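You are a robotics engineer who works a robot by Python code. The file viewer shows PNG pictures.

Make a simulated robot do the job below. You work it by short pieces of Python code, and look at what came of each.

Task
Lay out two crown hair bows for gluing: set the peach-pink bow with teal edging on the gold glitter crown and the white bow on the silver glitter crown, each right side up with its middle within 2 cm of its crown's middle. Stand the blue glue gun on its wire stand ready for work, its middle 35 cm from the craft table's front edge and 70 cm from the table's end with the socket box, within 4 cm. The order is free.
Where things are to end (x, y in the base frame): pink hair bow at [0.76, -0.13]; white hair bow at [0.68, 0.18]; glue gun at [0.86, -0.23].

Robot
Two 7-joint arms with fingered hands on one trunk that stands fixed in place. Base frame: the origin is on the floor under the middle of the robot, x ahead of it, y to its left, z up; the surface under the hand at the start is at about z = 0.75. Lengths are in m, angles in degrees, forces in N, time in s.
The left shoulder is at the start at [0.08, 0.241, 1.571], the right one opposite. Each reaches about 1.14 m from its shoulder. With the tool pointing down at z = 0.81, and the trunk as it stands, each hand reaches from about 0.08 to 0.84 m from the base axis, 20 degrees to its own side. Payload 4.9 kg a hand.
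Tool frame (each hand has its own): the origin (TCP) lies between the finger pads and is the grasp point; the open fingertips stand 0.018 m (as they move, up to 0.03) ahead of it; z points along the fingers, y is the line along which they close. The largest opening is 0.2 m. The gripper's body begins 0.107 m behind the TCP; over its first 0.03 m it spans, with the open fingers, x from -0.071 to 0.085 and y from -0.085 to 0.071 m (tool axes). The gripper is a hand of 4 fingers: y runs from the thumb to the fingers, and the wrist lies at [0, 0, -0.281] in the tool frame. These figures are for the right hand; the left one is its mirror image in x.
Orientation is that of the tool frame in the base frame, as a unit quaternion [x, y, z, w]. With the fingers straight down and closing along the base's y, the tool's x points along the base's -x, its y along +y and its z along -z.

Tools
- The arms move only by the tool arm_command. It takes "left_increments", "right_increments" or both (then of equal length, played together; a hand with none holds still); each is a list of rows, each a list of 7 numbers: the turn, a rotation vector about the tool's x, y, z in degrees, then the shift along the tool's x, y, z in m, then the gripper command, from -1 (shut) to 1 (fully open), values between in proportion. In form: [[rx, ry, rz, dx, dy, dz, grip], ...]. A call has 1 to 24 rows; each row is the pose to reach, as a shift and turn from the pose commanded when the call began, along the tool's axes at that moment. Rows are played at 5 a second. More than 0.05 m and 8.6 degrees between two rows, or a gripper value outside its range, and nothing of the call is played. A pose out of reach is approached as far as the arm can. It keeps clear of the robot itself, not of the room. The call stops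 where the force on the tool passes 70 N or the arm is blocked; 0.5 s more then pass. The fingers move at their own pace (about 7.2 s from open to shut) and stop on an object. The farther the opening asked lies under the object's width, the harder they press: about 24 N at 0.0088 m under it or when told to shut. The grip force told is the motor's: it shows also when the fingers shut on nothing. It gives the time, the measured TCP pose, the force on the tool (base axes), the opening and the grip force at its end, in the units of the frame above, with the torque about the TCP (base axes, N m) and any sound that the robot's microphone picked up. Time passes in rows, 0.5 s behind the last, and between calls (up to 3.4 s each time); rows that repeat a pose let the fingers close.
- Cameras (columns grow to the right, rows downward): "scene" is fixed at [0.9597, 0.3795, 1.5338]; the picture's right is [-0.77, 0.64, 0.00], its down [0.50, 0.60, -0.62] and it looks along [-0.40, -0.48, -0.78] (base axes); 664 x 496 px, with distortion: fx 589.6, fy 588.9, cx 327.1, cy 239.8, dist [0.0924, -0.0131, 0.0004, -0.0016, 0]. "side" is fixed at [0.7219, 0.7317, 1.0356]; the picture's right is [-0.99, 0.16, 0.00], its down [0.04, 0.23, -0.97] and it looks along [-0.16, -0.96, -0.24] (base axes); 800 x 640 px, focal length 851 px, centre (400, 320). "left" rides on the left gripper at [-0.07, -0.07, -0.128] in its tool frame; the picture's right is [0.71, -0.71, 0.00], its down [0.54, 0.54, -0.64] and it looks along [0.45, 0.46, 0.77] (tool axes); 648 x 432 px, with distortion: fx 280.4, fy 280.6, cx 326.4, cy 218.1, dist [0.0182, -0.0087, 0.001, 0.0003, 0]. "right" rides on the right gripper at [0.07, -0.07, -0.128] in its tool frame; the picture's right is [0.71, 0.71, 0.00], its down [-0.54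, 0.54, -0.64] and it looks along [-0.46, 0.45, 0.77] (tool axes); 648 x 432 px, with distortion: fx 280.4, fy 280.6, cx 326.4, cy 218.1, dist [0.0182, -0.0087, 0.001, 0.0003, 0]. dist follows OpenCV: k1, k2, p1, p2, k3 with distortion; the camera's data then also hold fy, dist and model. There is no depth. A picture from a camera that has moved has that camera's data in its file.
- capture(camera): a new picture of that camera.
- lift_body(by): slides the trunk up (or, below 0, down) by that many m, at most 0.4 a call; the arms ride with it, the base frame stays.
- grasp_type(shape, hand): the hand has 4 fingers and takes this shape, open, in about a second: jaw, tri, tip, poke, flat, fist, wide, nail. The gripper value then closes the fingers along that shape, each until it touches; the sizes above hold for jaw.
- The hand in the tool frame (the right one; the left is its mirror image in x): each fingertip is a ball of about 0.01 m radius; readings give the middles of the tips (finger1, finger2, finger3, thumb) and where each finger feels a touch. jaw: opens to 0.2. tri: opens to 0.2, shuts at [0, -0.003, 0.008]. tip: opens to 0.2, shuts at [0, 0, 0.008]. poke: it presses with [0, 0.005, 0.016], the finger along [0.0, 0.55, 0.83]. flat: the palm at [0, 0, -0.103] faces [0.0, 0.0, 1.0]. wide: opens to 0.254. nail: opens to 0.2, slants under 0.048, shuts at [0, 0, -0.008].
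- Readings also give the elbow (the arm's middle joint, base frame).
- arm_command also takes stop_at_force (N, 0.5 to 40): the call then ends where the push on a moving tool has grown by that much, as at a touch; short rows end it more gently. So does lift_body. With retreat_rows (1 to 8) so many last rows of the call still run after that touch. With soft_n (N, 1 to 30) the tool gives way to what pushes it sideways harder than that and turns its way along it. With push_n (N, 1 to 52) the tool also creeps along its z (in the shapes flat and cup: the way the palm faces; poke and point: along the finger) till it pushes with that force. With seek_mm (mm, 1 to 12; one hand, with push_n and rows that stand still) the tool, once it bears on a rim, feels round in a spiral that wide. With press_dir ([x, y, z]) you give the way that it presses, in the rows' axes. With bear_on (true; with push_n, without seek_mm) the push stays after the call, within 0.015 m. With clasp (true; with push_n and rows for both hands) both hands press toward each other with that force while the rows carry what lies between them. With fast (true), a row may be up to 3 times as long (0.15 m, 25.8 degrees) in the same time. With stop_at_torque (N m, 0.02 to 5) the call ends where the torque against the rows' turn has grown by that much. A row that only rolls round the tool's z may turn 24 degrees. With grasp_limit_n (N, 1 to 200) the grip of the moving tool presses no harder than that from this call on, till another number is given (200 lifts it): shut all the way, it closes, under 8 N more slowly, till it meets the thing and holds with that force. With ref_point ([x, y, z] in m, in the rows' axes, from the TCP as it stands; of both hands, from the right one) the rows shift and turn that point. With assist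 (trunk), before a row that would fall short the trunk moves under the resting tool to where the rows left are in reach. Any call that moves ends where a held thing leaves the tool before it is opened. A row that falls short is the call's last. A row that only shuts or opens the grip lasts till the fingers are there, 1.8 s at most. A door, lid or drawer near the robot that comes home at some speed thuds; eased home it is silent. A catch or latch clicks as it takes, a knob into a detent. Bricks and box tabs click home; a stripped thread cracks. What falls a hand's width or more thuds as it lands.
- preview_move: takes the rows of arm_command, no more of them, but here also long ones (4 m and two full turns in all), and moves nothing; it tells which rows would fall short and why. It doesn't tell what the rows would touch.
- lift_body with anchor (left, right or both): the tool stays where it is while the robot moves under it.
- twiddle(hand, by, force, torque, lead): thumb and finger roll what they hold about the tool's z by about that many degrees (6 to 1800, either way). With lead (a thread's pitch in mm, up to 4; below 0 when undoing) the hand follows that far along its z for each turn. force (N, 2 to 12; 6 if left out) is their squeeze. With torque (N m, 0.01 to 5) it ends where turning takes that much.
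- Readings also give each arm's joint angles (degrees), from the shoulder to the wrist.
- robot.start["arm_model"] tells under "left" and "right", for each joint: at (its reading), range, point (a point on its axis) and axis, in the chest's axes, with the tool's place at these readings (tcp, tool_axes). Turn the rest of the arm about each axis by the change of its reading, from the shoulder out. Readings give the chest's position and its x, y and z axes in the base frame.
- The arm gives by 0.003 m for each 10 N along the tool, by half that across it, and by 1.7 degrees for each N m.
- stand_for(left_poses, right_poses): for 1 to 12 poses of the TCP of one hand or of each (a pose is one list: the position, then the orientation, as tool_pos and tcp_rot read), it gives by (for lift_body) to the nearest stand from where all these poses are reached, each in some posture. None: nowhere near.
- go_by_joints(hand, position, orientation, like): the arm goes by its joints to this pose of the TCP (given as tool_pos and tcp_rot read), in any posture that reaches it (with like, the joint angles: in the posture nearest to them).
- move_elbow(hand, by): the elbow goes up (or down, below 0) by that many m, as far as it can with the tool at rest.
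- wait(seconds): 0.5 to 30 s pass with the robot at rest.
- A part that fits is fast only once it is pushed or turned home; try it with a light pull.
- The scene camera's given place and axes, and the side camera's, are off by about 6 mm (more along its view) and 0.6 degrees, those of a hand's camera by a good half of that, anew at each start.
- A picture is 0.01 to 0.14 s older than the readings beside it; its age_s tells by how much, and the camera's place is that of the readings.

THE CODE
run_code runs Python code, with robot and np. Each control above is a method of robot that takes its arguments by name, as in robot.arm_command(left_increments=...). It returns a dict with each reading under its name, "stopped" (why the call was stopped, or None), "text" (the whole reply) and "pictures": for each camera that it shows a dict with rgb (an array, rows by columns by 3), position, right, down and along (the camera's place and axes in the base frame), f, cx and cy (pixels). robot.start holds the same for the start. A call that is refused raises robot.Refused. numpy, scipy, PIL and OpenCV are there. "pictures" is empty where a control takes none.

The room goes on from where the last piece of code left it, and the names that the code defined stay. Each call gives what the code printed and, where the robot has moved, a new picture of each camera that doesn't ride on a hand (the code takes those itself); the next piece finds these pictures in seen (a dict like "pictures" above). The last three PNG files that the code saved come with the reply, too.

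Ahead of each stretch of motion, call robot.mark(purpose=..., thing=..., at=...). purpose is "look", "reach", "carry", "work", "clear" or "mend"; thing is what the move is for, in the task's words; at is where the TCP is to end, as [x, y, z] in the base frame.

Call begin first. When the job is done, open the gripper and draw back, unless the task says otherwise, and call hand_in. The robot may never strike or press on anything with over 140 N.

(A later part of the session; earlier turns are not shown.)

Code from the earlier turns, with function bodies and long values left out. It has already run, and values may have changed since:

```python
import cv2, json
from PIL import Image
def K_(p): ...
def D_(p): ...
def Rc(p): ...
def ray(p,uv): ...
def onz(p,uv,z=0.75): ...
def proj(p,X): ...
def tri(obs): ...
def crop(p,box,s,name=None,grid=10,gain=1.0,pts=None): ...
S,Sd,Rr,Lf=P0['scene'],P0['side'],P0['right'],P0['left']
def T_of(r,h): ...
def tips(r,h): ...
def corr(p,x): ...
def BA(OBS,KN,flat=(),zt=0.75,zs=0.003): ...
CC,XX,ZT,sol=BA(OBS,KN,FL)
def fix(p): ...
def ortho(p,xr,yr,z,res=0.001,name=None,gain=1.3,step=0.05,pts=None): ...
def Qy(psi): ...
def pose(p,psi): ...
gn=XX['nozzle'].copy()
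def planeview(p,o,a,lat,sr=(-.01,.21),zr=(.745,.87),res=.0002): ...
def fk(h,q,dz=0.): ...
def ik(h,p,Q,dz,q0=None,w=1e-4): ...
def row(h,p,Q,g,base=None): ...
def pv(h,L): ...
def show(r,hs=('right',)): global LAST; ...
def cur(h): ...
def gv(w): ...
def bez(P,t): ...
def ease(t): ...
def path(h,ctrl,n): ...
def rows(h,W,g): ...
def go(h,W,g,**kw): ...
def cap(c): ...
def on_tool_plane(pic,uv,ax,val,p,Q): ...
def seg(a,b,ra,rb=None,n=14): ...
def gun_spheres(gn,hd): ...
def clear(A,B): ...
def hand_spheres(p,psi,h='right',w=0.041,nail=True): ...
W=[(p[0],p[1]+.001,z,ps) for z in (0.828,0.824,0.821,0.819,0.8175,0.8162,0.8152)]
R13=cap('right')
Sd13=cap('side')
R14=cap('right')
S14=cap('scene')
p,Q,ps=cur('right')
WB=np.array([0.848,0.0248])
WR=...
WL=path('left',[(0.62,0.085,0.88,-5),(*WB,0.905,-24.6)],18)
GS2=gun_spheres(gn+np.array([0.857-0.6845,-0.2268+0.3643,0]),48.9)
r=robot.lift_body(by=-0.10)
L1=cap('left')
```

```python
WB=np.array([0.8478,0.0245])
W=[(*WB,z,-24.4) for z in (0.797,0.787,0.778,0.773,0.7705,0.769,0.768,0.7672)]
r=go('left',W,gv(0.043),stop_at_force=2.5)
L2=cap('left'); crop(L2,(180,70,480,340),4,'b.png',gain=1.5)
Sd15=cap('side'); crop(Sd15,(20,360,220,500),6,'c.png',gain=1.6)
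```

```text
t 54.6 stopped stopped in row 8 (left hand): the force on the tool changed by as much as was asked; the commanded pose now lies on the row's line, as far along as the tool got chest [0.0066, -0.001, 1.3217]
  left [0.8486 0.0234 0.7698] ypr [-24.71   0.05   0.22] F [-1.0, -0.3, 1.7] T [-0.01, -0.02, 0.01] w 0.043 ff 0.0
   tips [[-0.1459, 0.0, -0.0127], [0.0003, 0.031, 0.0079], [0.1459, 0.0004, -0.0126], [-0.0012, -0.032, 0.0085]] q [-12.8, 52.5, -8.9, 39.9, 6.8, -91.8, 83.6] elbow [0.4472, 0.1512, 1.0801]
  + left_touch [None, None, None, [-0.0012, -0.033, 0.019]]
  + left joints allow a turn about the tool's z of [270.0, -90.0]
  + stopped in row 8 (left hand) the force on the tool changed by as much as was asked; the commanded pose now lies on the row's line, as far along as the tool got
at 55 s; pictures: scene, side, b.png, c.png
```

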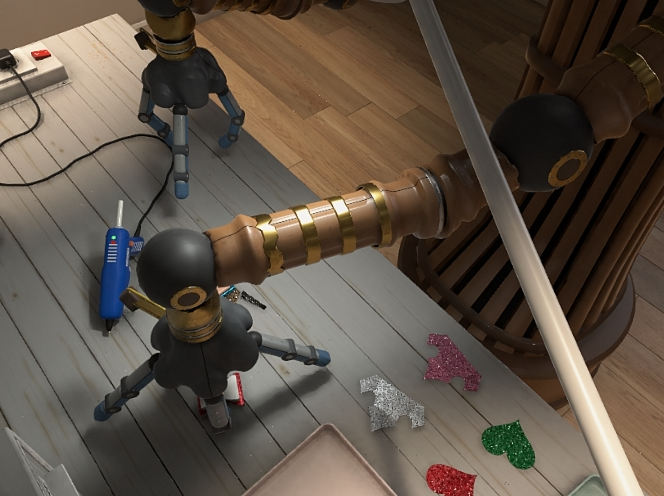

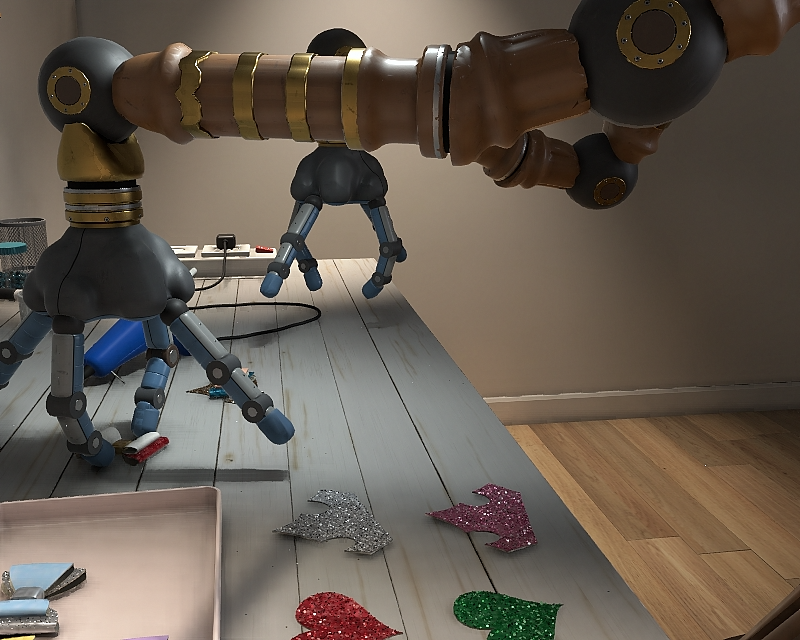

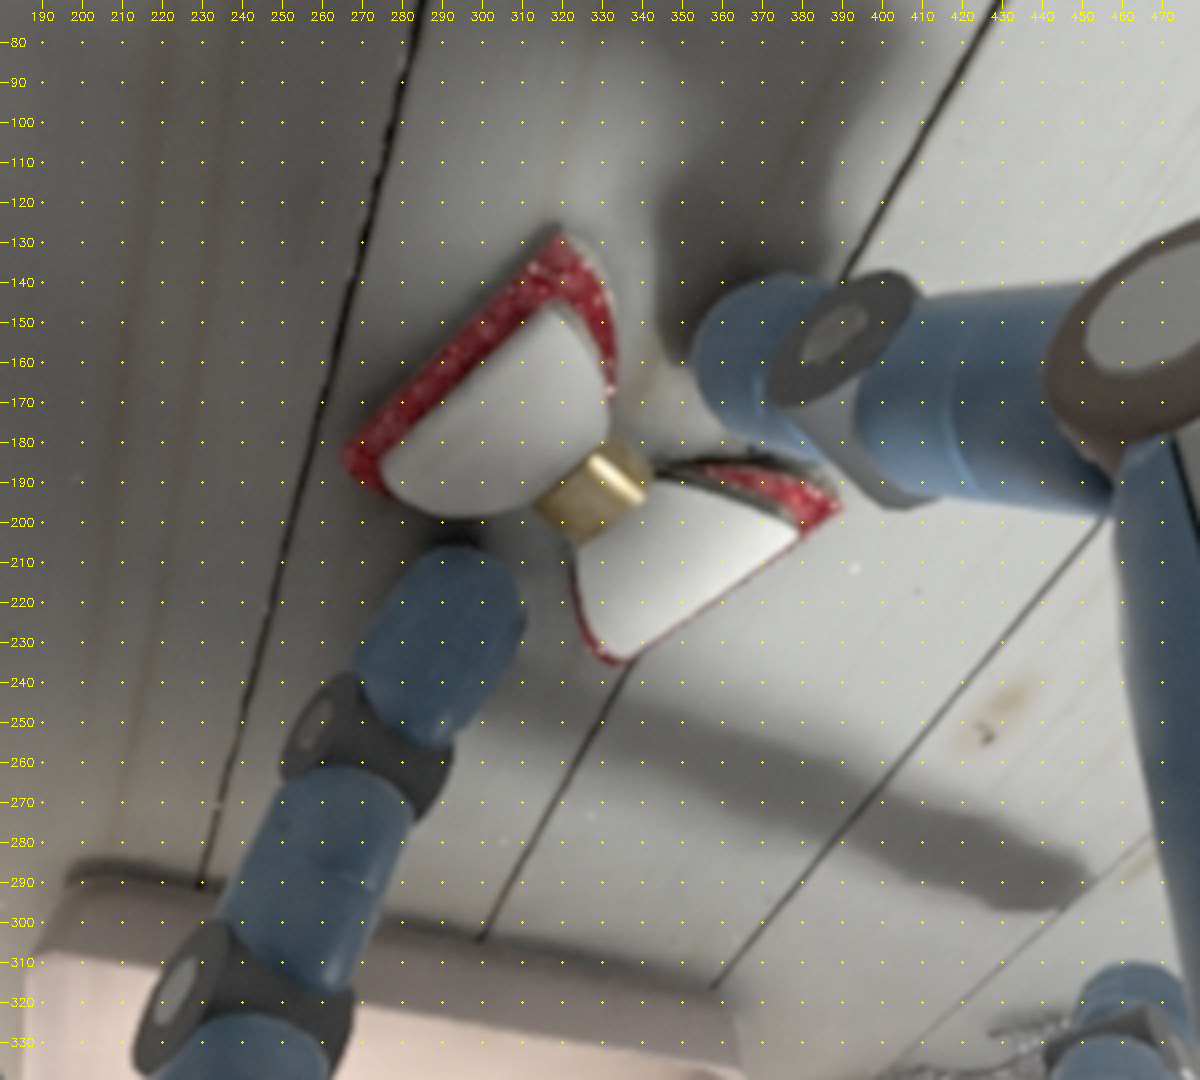

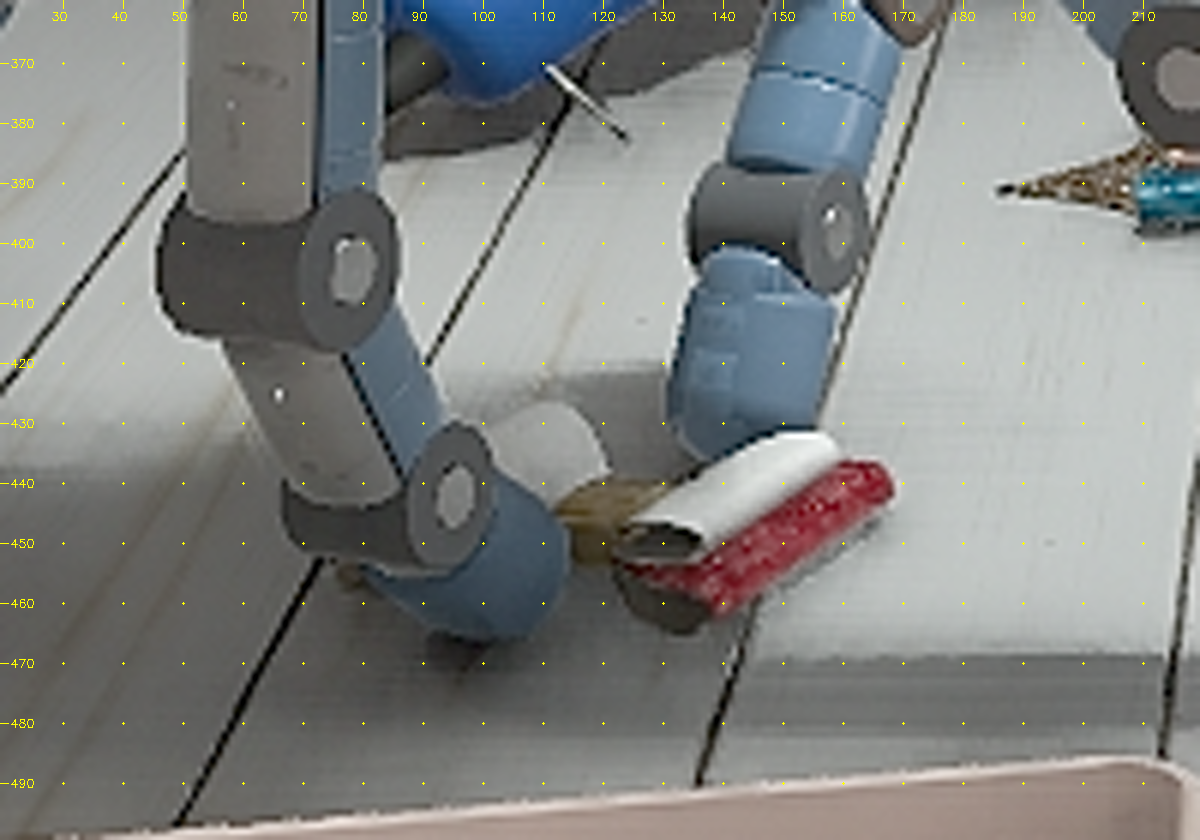

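```python
r=robot.arm_command(left_increments=[[0,0,0,0,0,0,-1]],grasp_limit_n=5); show(r,('left',))
L3=cap('left'); crop(L3,(180,70,480,340),4,'b.png',gain=1.5)
S16=cap('scene')
im=ortho(fix(S16),(0.62,0.74),(0.12,0.25),0.7535,res=.0002,step=.02,gain=1.0,name='a.png',pts=[(.68,.18),(.678,.184)])
sc=np.array([onz(fix(S),uv,.7535)[:2] for uv in [(376,374.5),(398,391),(423.5,405.5),(424.5,424.5),(411.3,427.7),(411,418),(404,414.5),(397,418),(395.5,425.5),(381,428),(370.5,431.3),(370,417),(367.5,406),(374,402),(374.5,394),(369,390.5),(360.5,392.8),(359.5,379.5)]],np.float32)
m=cv2.moments(sc*1000); print('centroid',m['m10']/m['m00'],m['m01']/m['m00'],'box',(sc.max(0)+sc.min(0))/2)
```

```text
t 56.5 stopped None chest [0.0067, -0.001, 1.3217]
  left [0.8486 0.0234 0.7694] ypr [-24.71   0.05   0.22] F [-0.7, 0.2, 0.3] T [0.05, 0.0, -0.03] w 0.0119 ff 4.4
   tips [[-0.1386, -0.0001, -0.0065], [-0.0008, 0.0151, 0.0071], [0.1368, -0.0002, -0.006], [0.0001, -0.0152, 0.0072]] q [-12.8, 52.4, -8.9, 39.9, 6.7, -91.8, 83.7] elbow [0.4476, 0.1493, 1.0812]
  + left_mean force [0.03, -0.27, 1.6]
  + left_touch [None, [0.0005, 0.0089, 0.0101], None, [-0.0005, -0.0083, 0.0108]]
  + right_mean force [0.09, -0.06, -0.05]
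  + left joints allow a turn about the tool's z of [270.0, -90.0]
centroid 675.8363459120734 184.2071949594908 box [0.6817 0.1831]
at 57 s; pictures: scene, side, b.png, a.png
```

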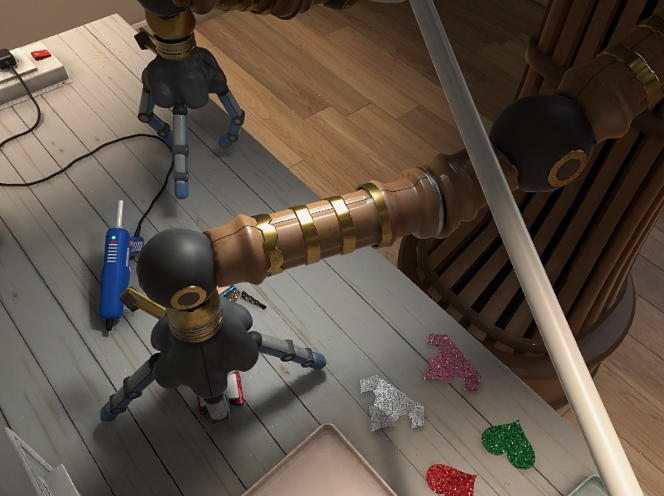

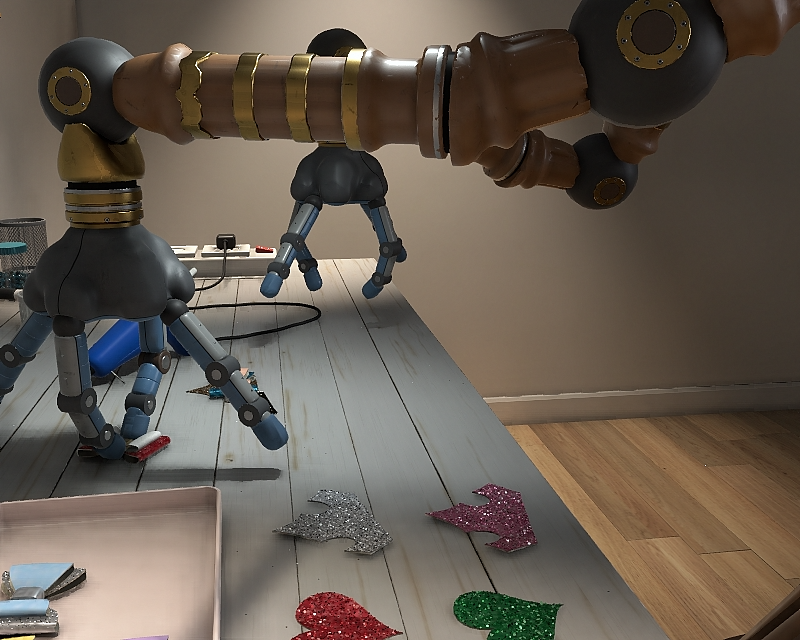

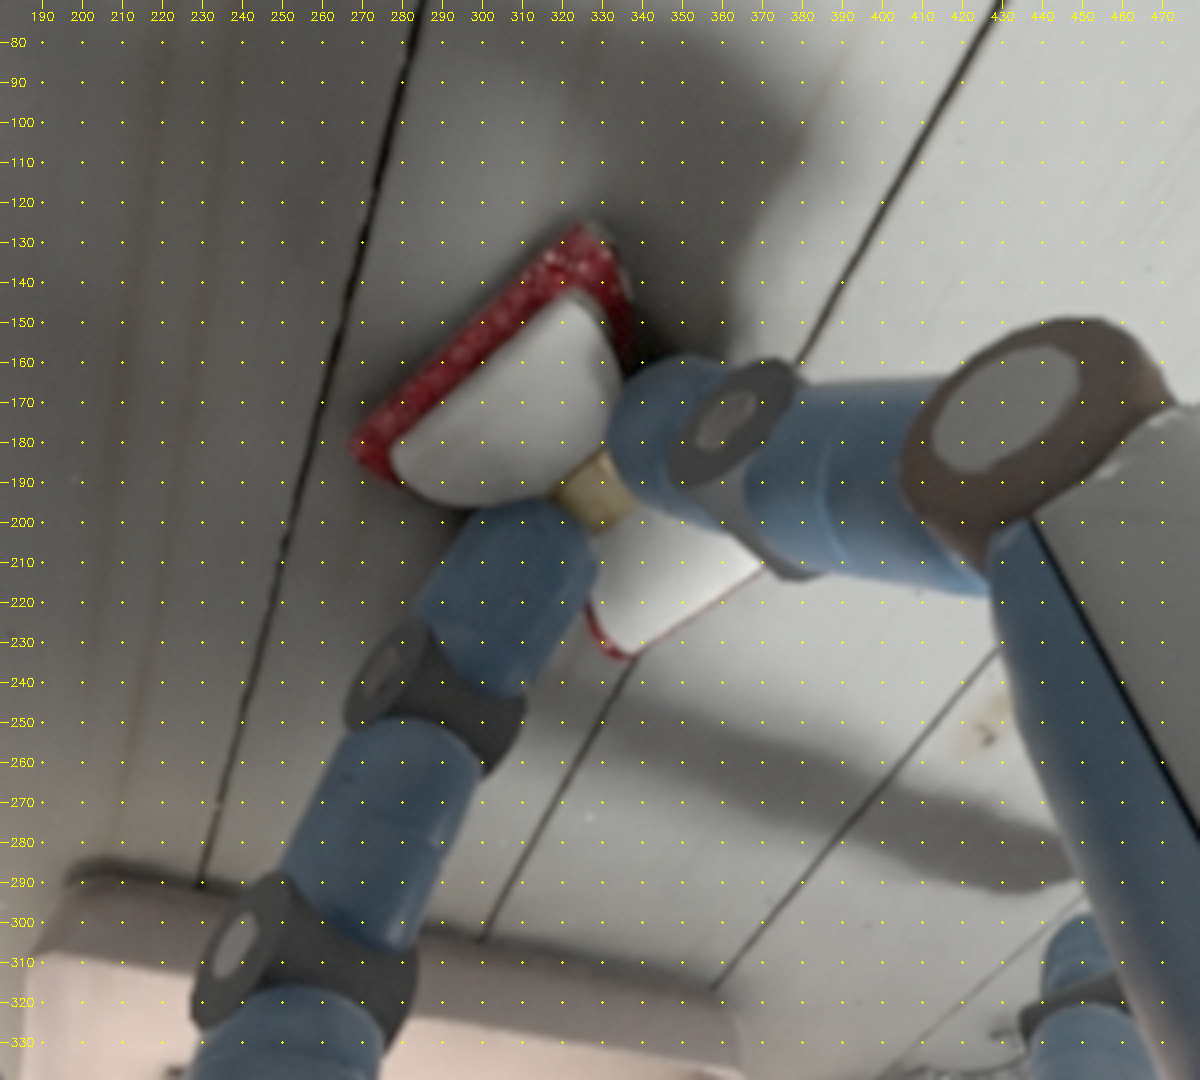

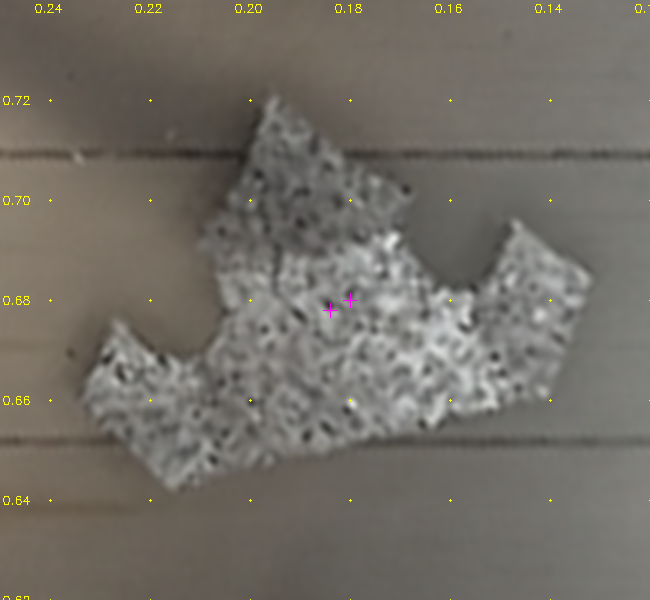

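```python
p,Q,ps=cur('left'); ZW=p[2]
SC=np.array([0.677,0.1835])
W=[np.array([p[0],p[1],p[2]+d,ps]) for d in (0.008,0.016)]
ctrl=[W[-1],(p[0],p[1],0.84,ps),(0.76,0.08,0.835,-48),(SC[0]+.002,SC[1]-.004,0.822,-77),(*SC,0.795,-77)]
W+=[bez(ctrl,t) for t in (0.06,0.135,0.215,0.30,0.385,0.47,0.555,0.64,0.72,0.795,0.865,0.925,0.97,1)]
t=robot.preview_move(left_increments=rows('left',W+[(*SC,0.77,-77)],-1))['text']; print(t); print(np.array(W))
assert 'every row' in t
robot.mark(purpose='carry',thing='white hair bow',at=[*map(float,SC),0.773])
r=go('left',W,-1)
L4=cap('left'); crop(L4,(130,40,530,370),3,'b.png',gain=1.5)
ortho(fix(L4),(0.61,0.75),(0.11,0.26),0.7525,res=.0002,step=.02,gain=1.3,name='a.png',pts=[cur('left')[0],XX['s_tip'],XX['s_s1'],(0.6605,0.1405)])
Sd16=cap('side'); crop(Sd16,(200,400,500,630),4,'c.png',gain=1.5)
```

```text
every row is in reach
left fingertips at the last pose, as now bent (base frame): [[0.708, 0.049, 0.776], [0.692, 0.187, 0.761], [0.646, 0.318, 0.775], [0.663, 0.181, 0.762]]
[[  0.8486   0.0234   0.7774 -24.7096]
 [  0.8486   0.0234   0.7854 -24.7096]
 [  0.8468   0.0246   0.7973 -25.1972]
 [  0.8399   0.0294   0.8089 -27.0777]
 [  0.8278   0.0383   0.8178 -30.4337]
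 [  0.8109   0.0515   0.8238 -35.2489]
 [  0.7912   0.0679   0.827  -41.0335]
 [  0.7699   0.0866   0.8277 -47.4417]
 [  0.7483   0.1068   0.8263 -54.1065]
 [  0.7276   0.1272   0.8231 -60.6395]
 [  0.71     0.1455   0.8188 -66.3009]
 [  0.6961   0.1607   0.8137 -70.8535]
 [  0.686    0.1722   0.8081 -74.1648]
 [  0.6801   0.1793   0.8026 -76.0793]
 [  0.6777   0.1825   0.7982 -76.8471]
 [  0.677    0.1835   0.795  -77.    ]]
t 60.7 stopped None chest [0.0057, -0.0013, 1.3207]
  left [0.6761 0.1845 0.7942] ypr [-76.76  -0.02   0.16] F [0.5, 0.1, 0.8] T [0.01, -0.02, 0.02] w 0.0102 ff 4.8
   tips [[-0.1217, 0.0004, 0.0029], [0.0, 0.0143, 0.0078], [0.1223, 0.0005, 0.0032], [0.0002, -0.0134, 0.0082]] q [25.2, 27.4, -41.4, 95.1, 19.5, -114.7, 34.5] elbow [0.3005, 0.3132, 0.9388]
  + left_touch [None, [0.0001, 0.0064, 0.01], None, [0.0001, -0.0073, 0.0111]]
  + left joints allow a turn about the tool's z of [240.0, -140.0]
at 61 s; pictures: scene, side, b.png, a.png, c.png
```

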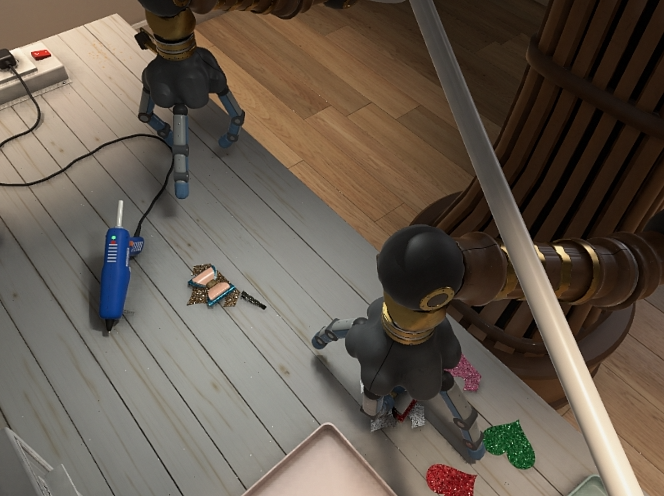

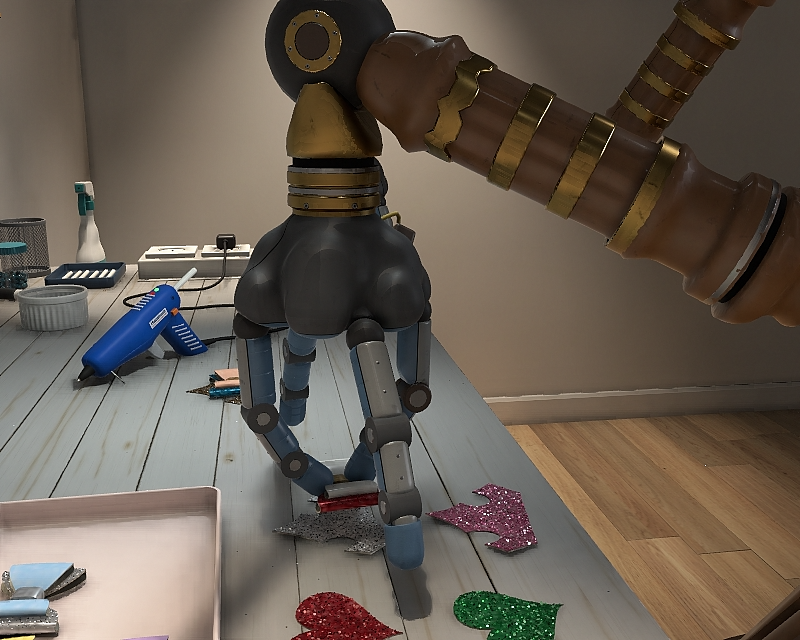

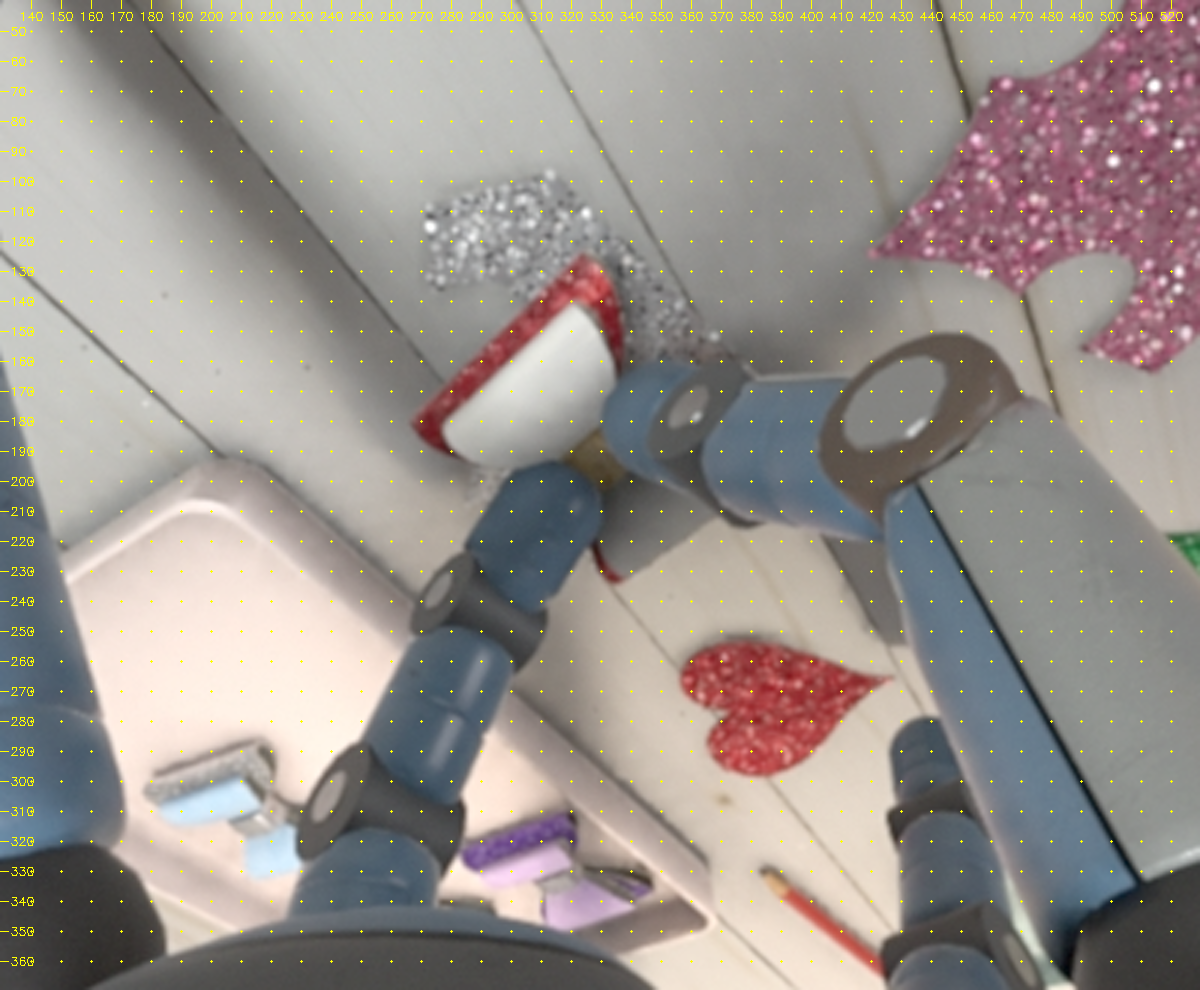

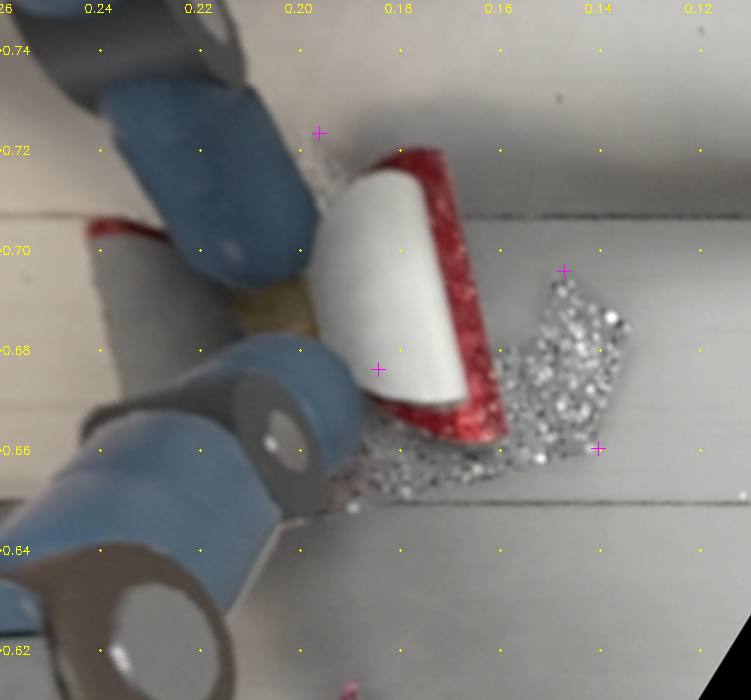

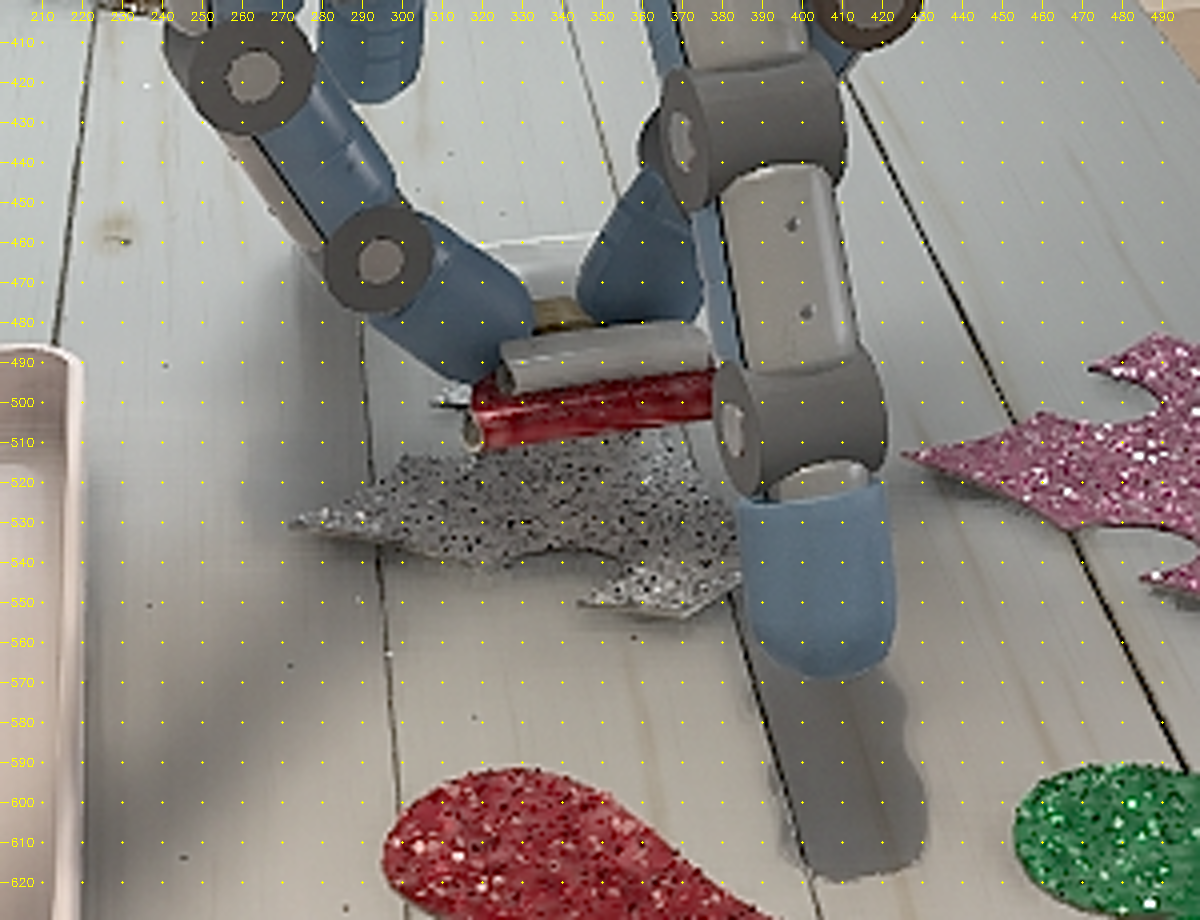

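```python
W=[(0.677,0.1838,z,-76.8) for z in (0.787,0.780,0.776,0.774,0.7725)]
r=go('left',W,-1,stop_at_force=2.5)
assert r['left_tool_pos'][2]<0.7755
robot.mark(purpose='clear',thing='white hair bow',at=[0.677,0.184,0.94])
r=robot.arm_command(left_increments=[[0,0,0,0,0,0,gv(0.021)],[0,0,0,0,0,-0.0015,gv(0.026)],[0,0,0,0,0,-0.003,gv(0.035)],[0,0,0,0,0,-0.004,gv(0.045)]]); show(r,('left',))
L5=cap('left'); crop(L5,(130,40,530,370),3,'b.png',gain=1.5)
Sd17=cap('side'); crop(Sd17,(200,400,500,630),4,'c.png',gain=1.5)
```

```text
t 62.3 stopped None chest [0.0058, -0.0013, 1.3207]
  left [0.6782 0.1819 0.7715] ypr [-76.76  -0.09   0.07] F [-0.3, -0.4, 0.4] T [0.0, 0.03, -0.02] w 0.0114 ff 4.4
   tips [[-0.1209, -0.0002, 0.004], [0.0, 0.0143, 0.0078], [0.1223, 0.0005, 0.0032], [-0.0003, -0.0124, 0.0073]] q [25.0, 26.6, -41.7, 92.9, 18.6, -112.0, 33.9] elbow [0.2993, 0.311, 0.9349]
  + left_touch [None, [0.0003, 0.0075, 0.0106], None, [-0.0003, -0.0067, 0.0112]]
  + left joints allow a turn about the tool's z of [240.0, -150.0]
t 64.4 stopped None chest [0.0057, -0.0013, 1.3207]
  left [0.6786 0.183  0.7762] ypr [-76.76  -0.02   0.16] F [-0.2, -0.1, 0.4] T [-0.01, -0.02, 0.01] w 0.0435 ff 0.0
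   tips [[-0.1455, -0.0004, -0.0134], [-0.0002, 0.0328, 0.0087], [0.1464, 0.0005, -0.0134], [0.0006, -0.032, 0.0082]] q [25.0, 26.7, -41.5, 93.3, 18.8, -112.5, 33.9] elbow [0.2988, 0.3113, 0.9361]
  + left joints allow a turn about the tool's z of [240.0, -150.0]
at 64 s; pictures: scene, side, b.png, c.png
```

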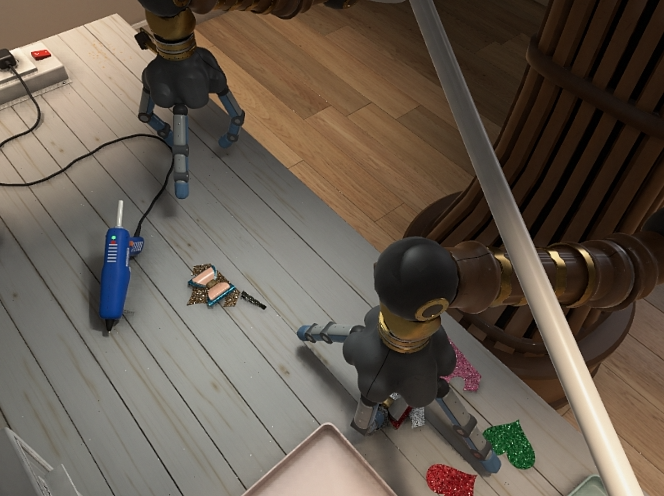

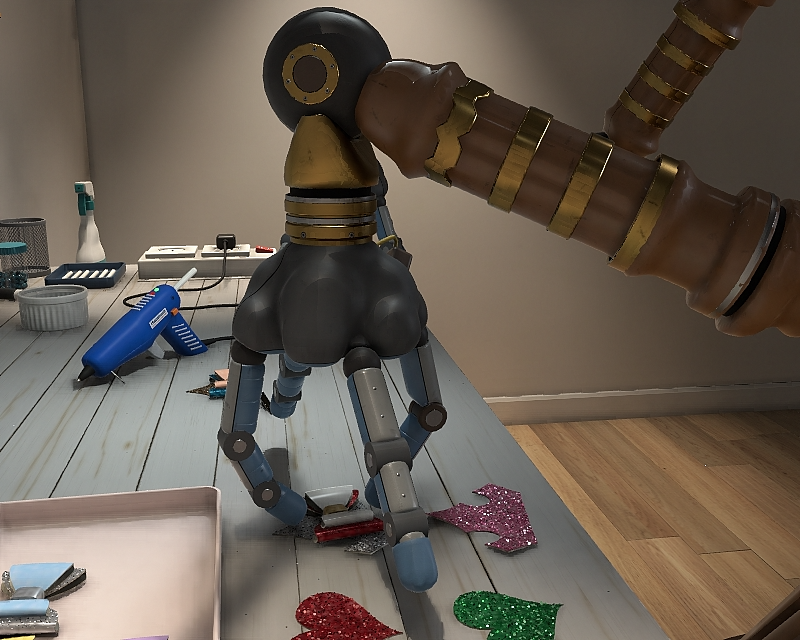

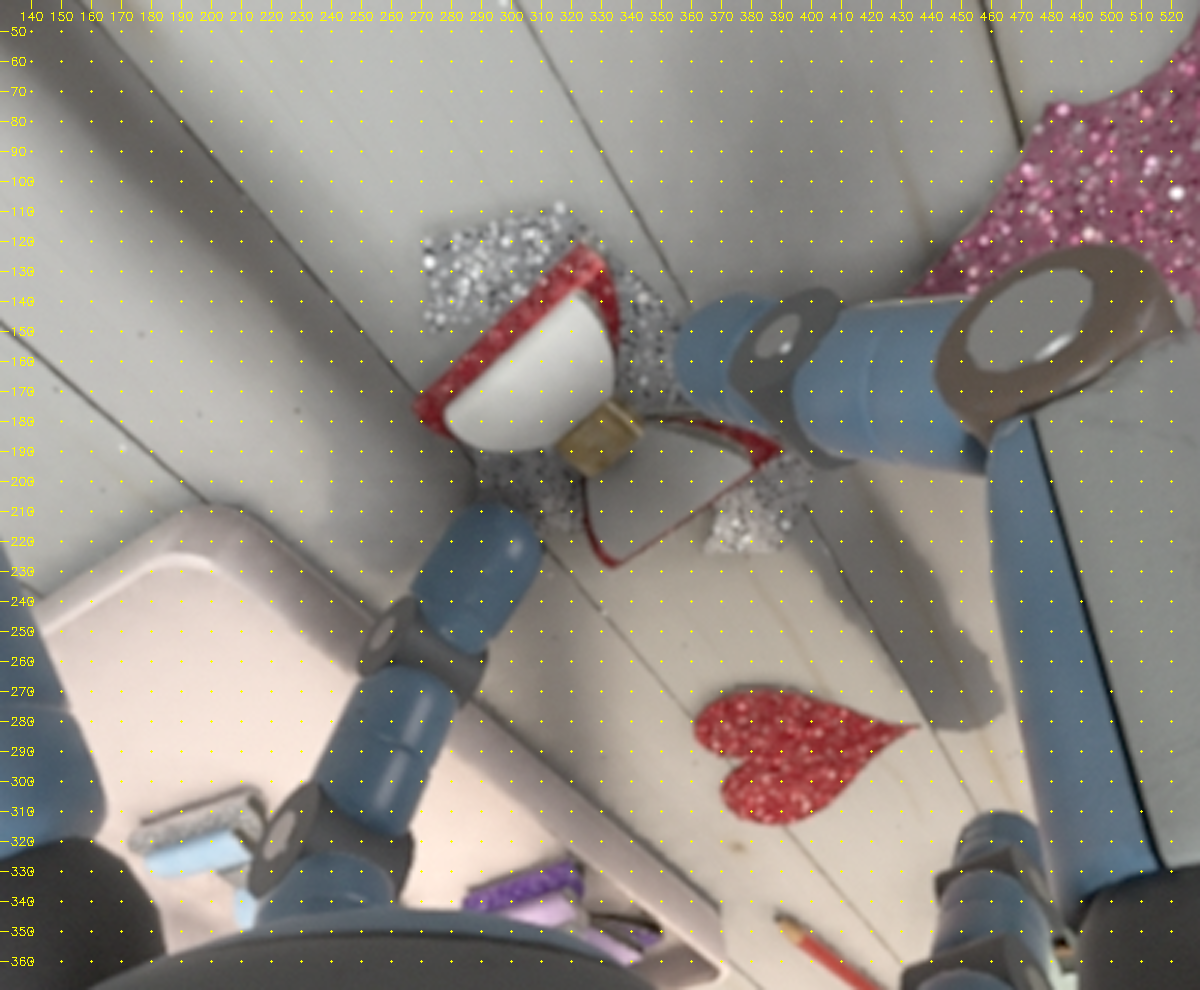

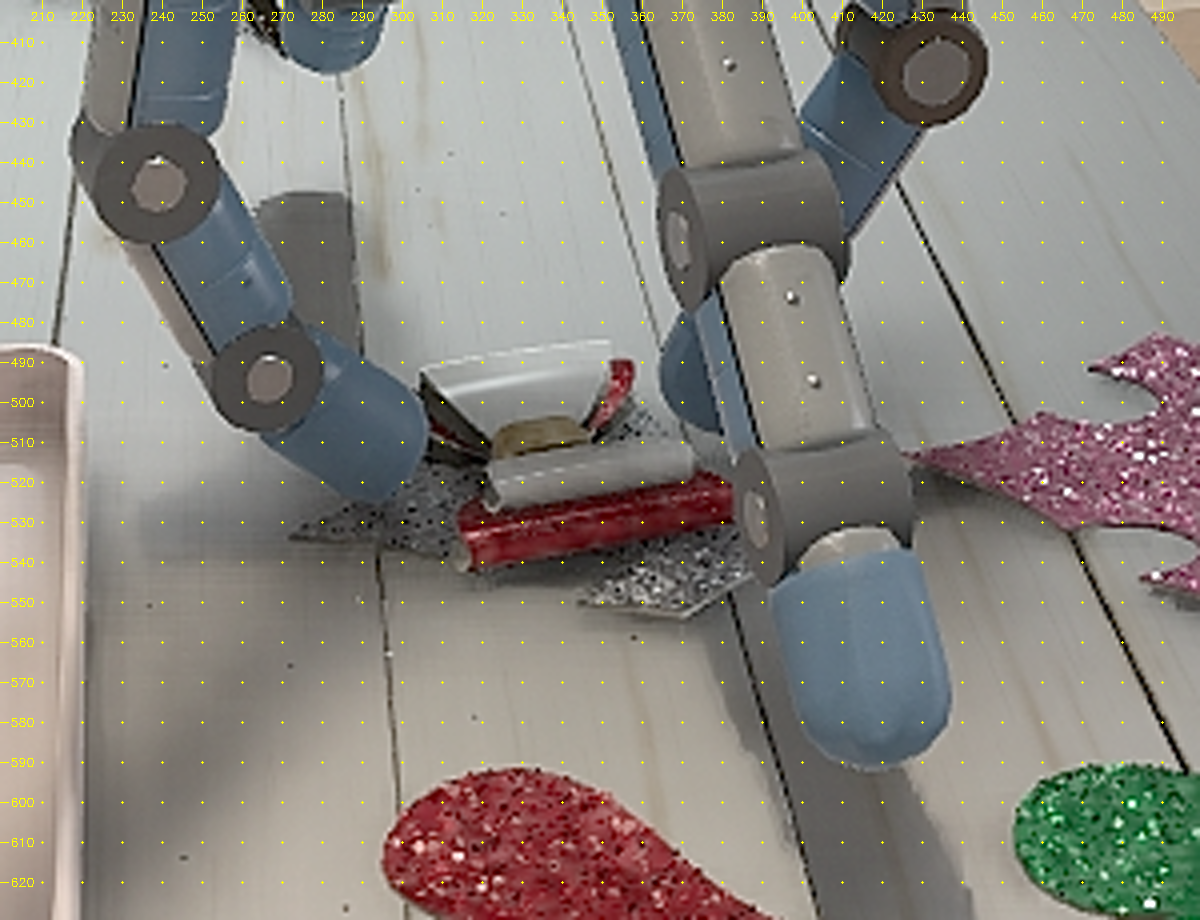

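```python
robot.mark(purpose='clear',thing='white hair bow',at=[0.61,0.165,0.90])
r=robot.lift_body(by=0.125); show(r,('left','right'))
W=path('left',[(0.61,0.165,0.90,-76.8)],7)
t=robot.preview_move(left_increments=rows('left',W,1))['text']; print(t); assert 'every row' in t
r=robot.arm_command(left_increments=rows('left',W,1),right_increments=[[0,0,0,0,0,0,1]]*7); show(r,('left','right'))
SF=cap('scene'); SdF=cap('side')
a=ortho(fix(SF),(0.69,0.83),(-0.205,-0.045),0.753,res=.0002,step=.02,pts=[(.76,-.13)]); b=ortho(fix(SF),(0.61,0.75),(0.105,0.265),0.753,res=.0002,step=.02,pts=[(.68,.18)])
Image.fromarray(np.hstack([a[:700,:800],b[:700,:800]])).save('a.png')
crop(SdF,(60,255,420,575),4,'b.png',gain=1.4)
crop(SF,(85,190,445,445),4,'c.png',gain=1.4)
```

```text
t 66.5 stopped None chest [0.0065, -0.0011, 1.4466]
  left [0.678  0.1831 0.9006] ypr [-76.76  -0.02   0.16] F [0.8, 0.5, -0.1] T [0.02, 0.02, -0.01] w 0.0439 ff 0.0
   tips [[-0.1455, -0.0004, -0.0134], [-0.0002, 0.0328, 0.0087], [0.1464, 0.0005, -0.0134], [0.0006, -0.032, 0.0082]] q [25.4, 26.8, -42.0, 93.3, 19.0, -112.4, 34.1] elbow [0.3019, 0.314, 1.0591]
  right [ 0.6218 -0.3806  0.938 ] ypr [48.93  0.16  0.2 ] F [0.5, 0.6, 0.5] T [0.0, 0.01, 0.02] w 0.0715 ff 0.1
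   tips [[0.1452, 0.0003, -0.0131], [-0.0001, 0.0445, 0.0075], [-0.1471, -0.0002, -0.0124], [-0.0004, -0.0446, 0.0081]] q [61.5, 32.2, -63.7, 103.6, 31.9, -115.3, -125.7] elbow [0.2355, -0.4452, 1.0771]
every row is in reach
left fingertips at the last pose, as now bent (base frame): [[0.643, 0.024, 0.915], [0.641, 0.173, 0.893], [0.578, 0.308, 0.914], [0.579, 0.159, 0.893]]
t 68.4 stopped None chest [0.0049, -0.0021, 1.4452]
  left [0.6101 0.1676 0.9007] ypr [-77.34  -0.14  -0.18] F [0.5, -0.1, -0.4] T [0.03, -0.01, 0.0] w 0.1957 ff 0.1
   tips [[-0.1455, -0.0004, -0.0134], [0.0002, 0.1101, 0.0081], [0.1464, 0.0005, -0.0134], [-0.0003, -0.11, 0.0068]] q [38.1, 22.3, -57.7, 104.7, 20.9, -115.3, 39.5] elbow [0.2496, 0.3302, 1.043]
  right [ 0.6208 -0.3804  0.9392] ypr [48.93  0.06  0.15] F [0.5, -0.1, 0.2] T [0.0, 0.01, -0.01] w 0.1997 ff 0.0
   tips [[0.1452, 0.0003, -0.0131], [0.0004, 0.1102, 0.0073], [-0.1471, -0.0002, -0.0124], [-0.0003, -0.1105, 0.008]] q [61.4, 32.3, -63.6, 103.5, 32.0, -115.3, -125.7] elbow [0.2355, -0.4452, 1.0771]
  + left joints allow a turn about the tool's z of [250.0, -130.0]
  + right joints allow a turn about the tool's z of [290.0, -70.0]
at 68 s; pictures: scene, side, a.png, b.png, c.png
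```

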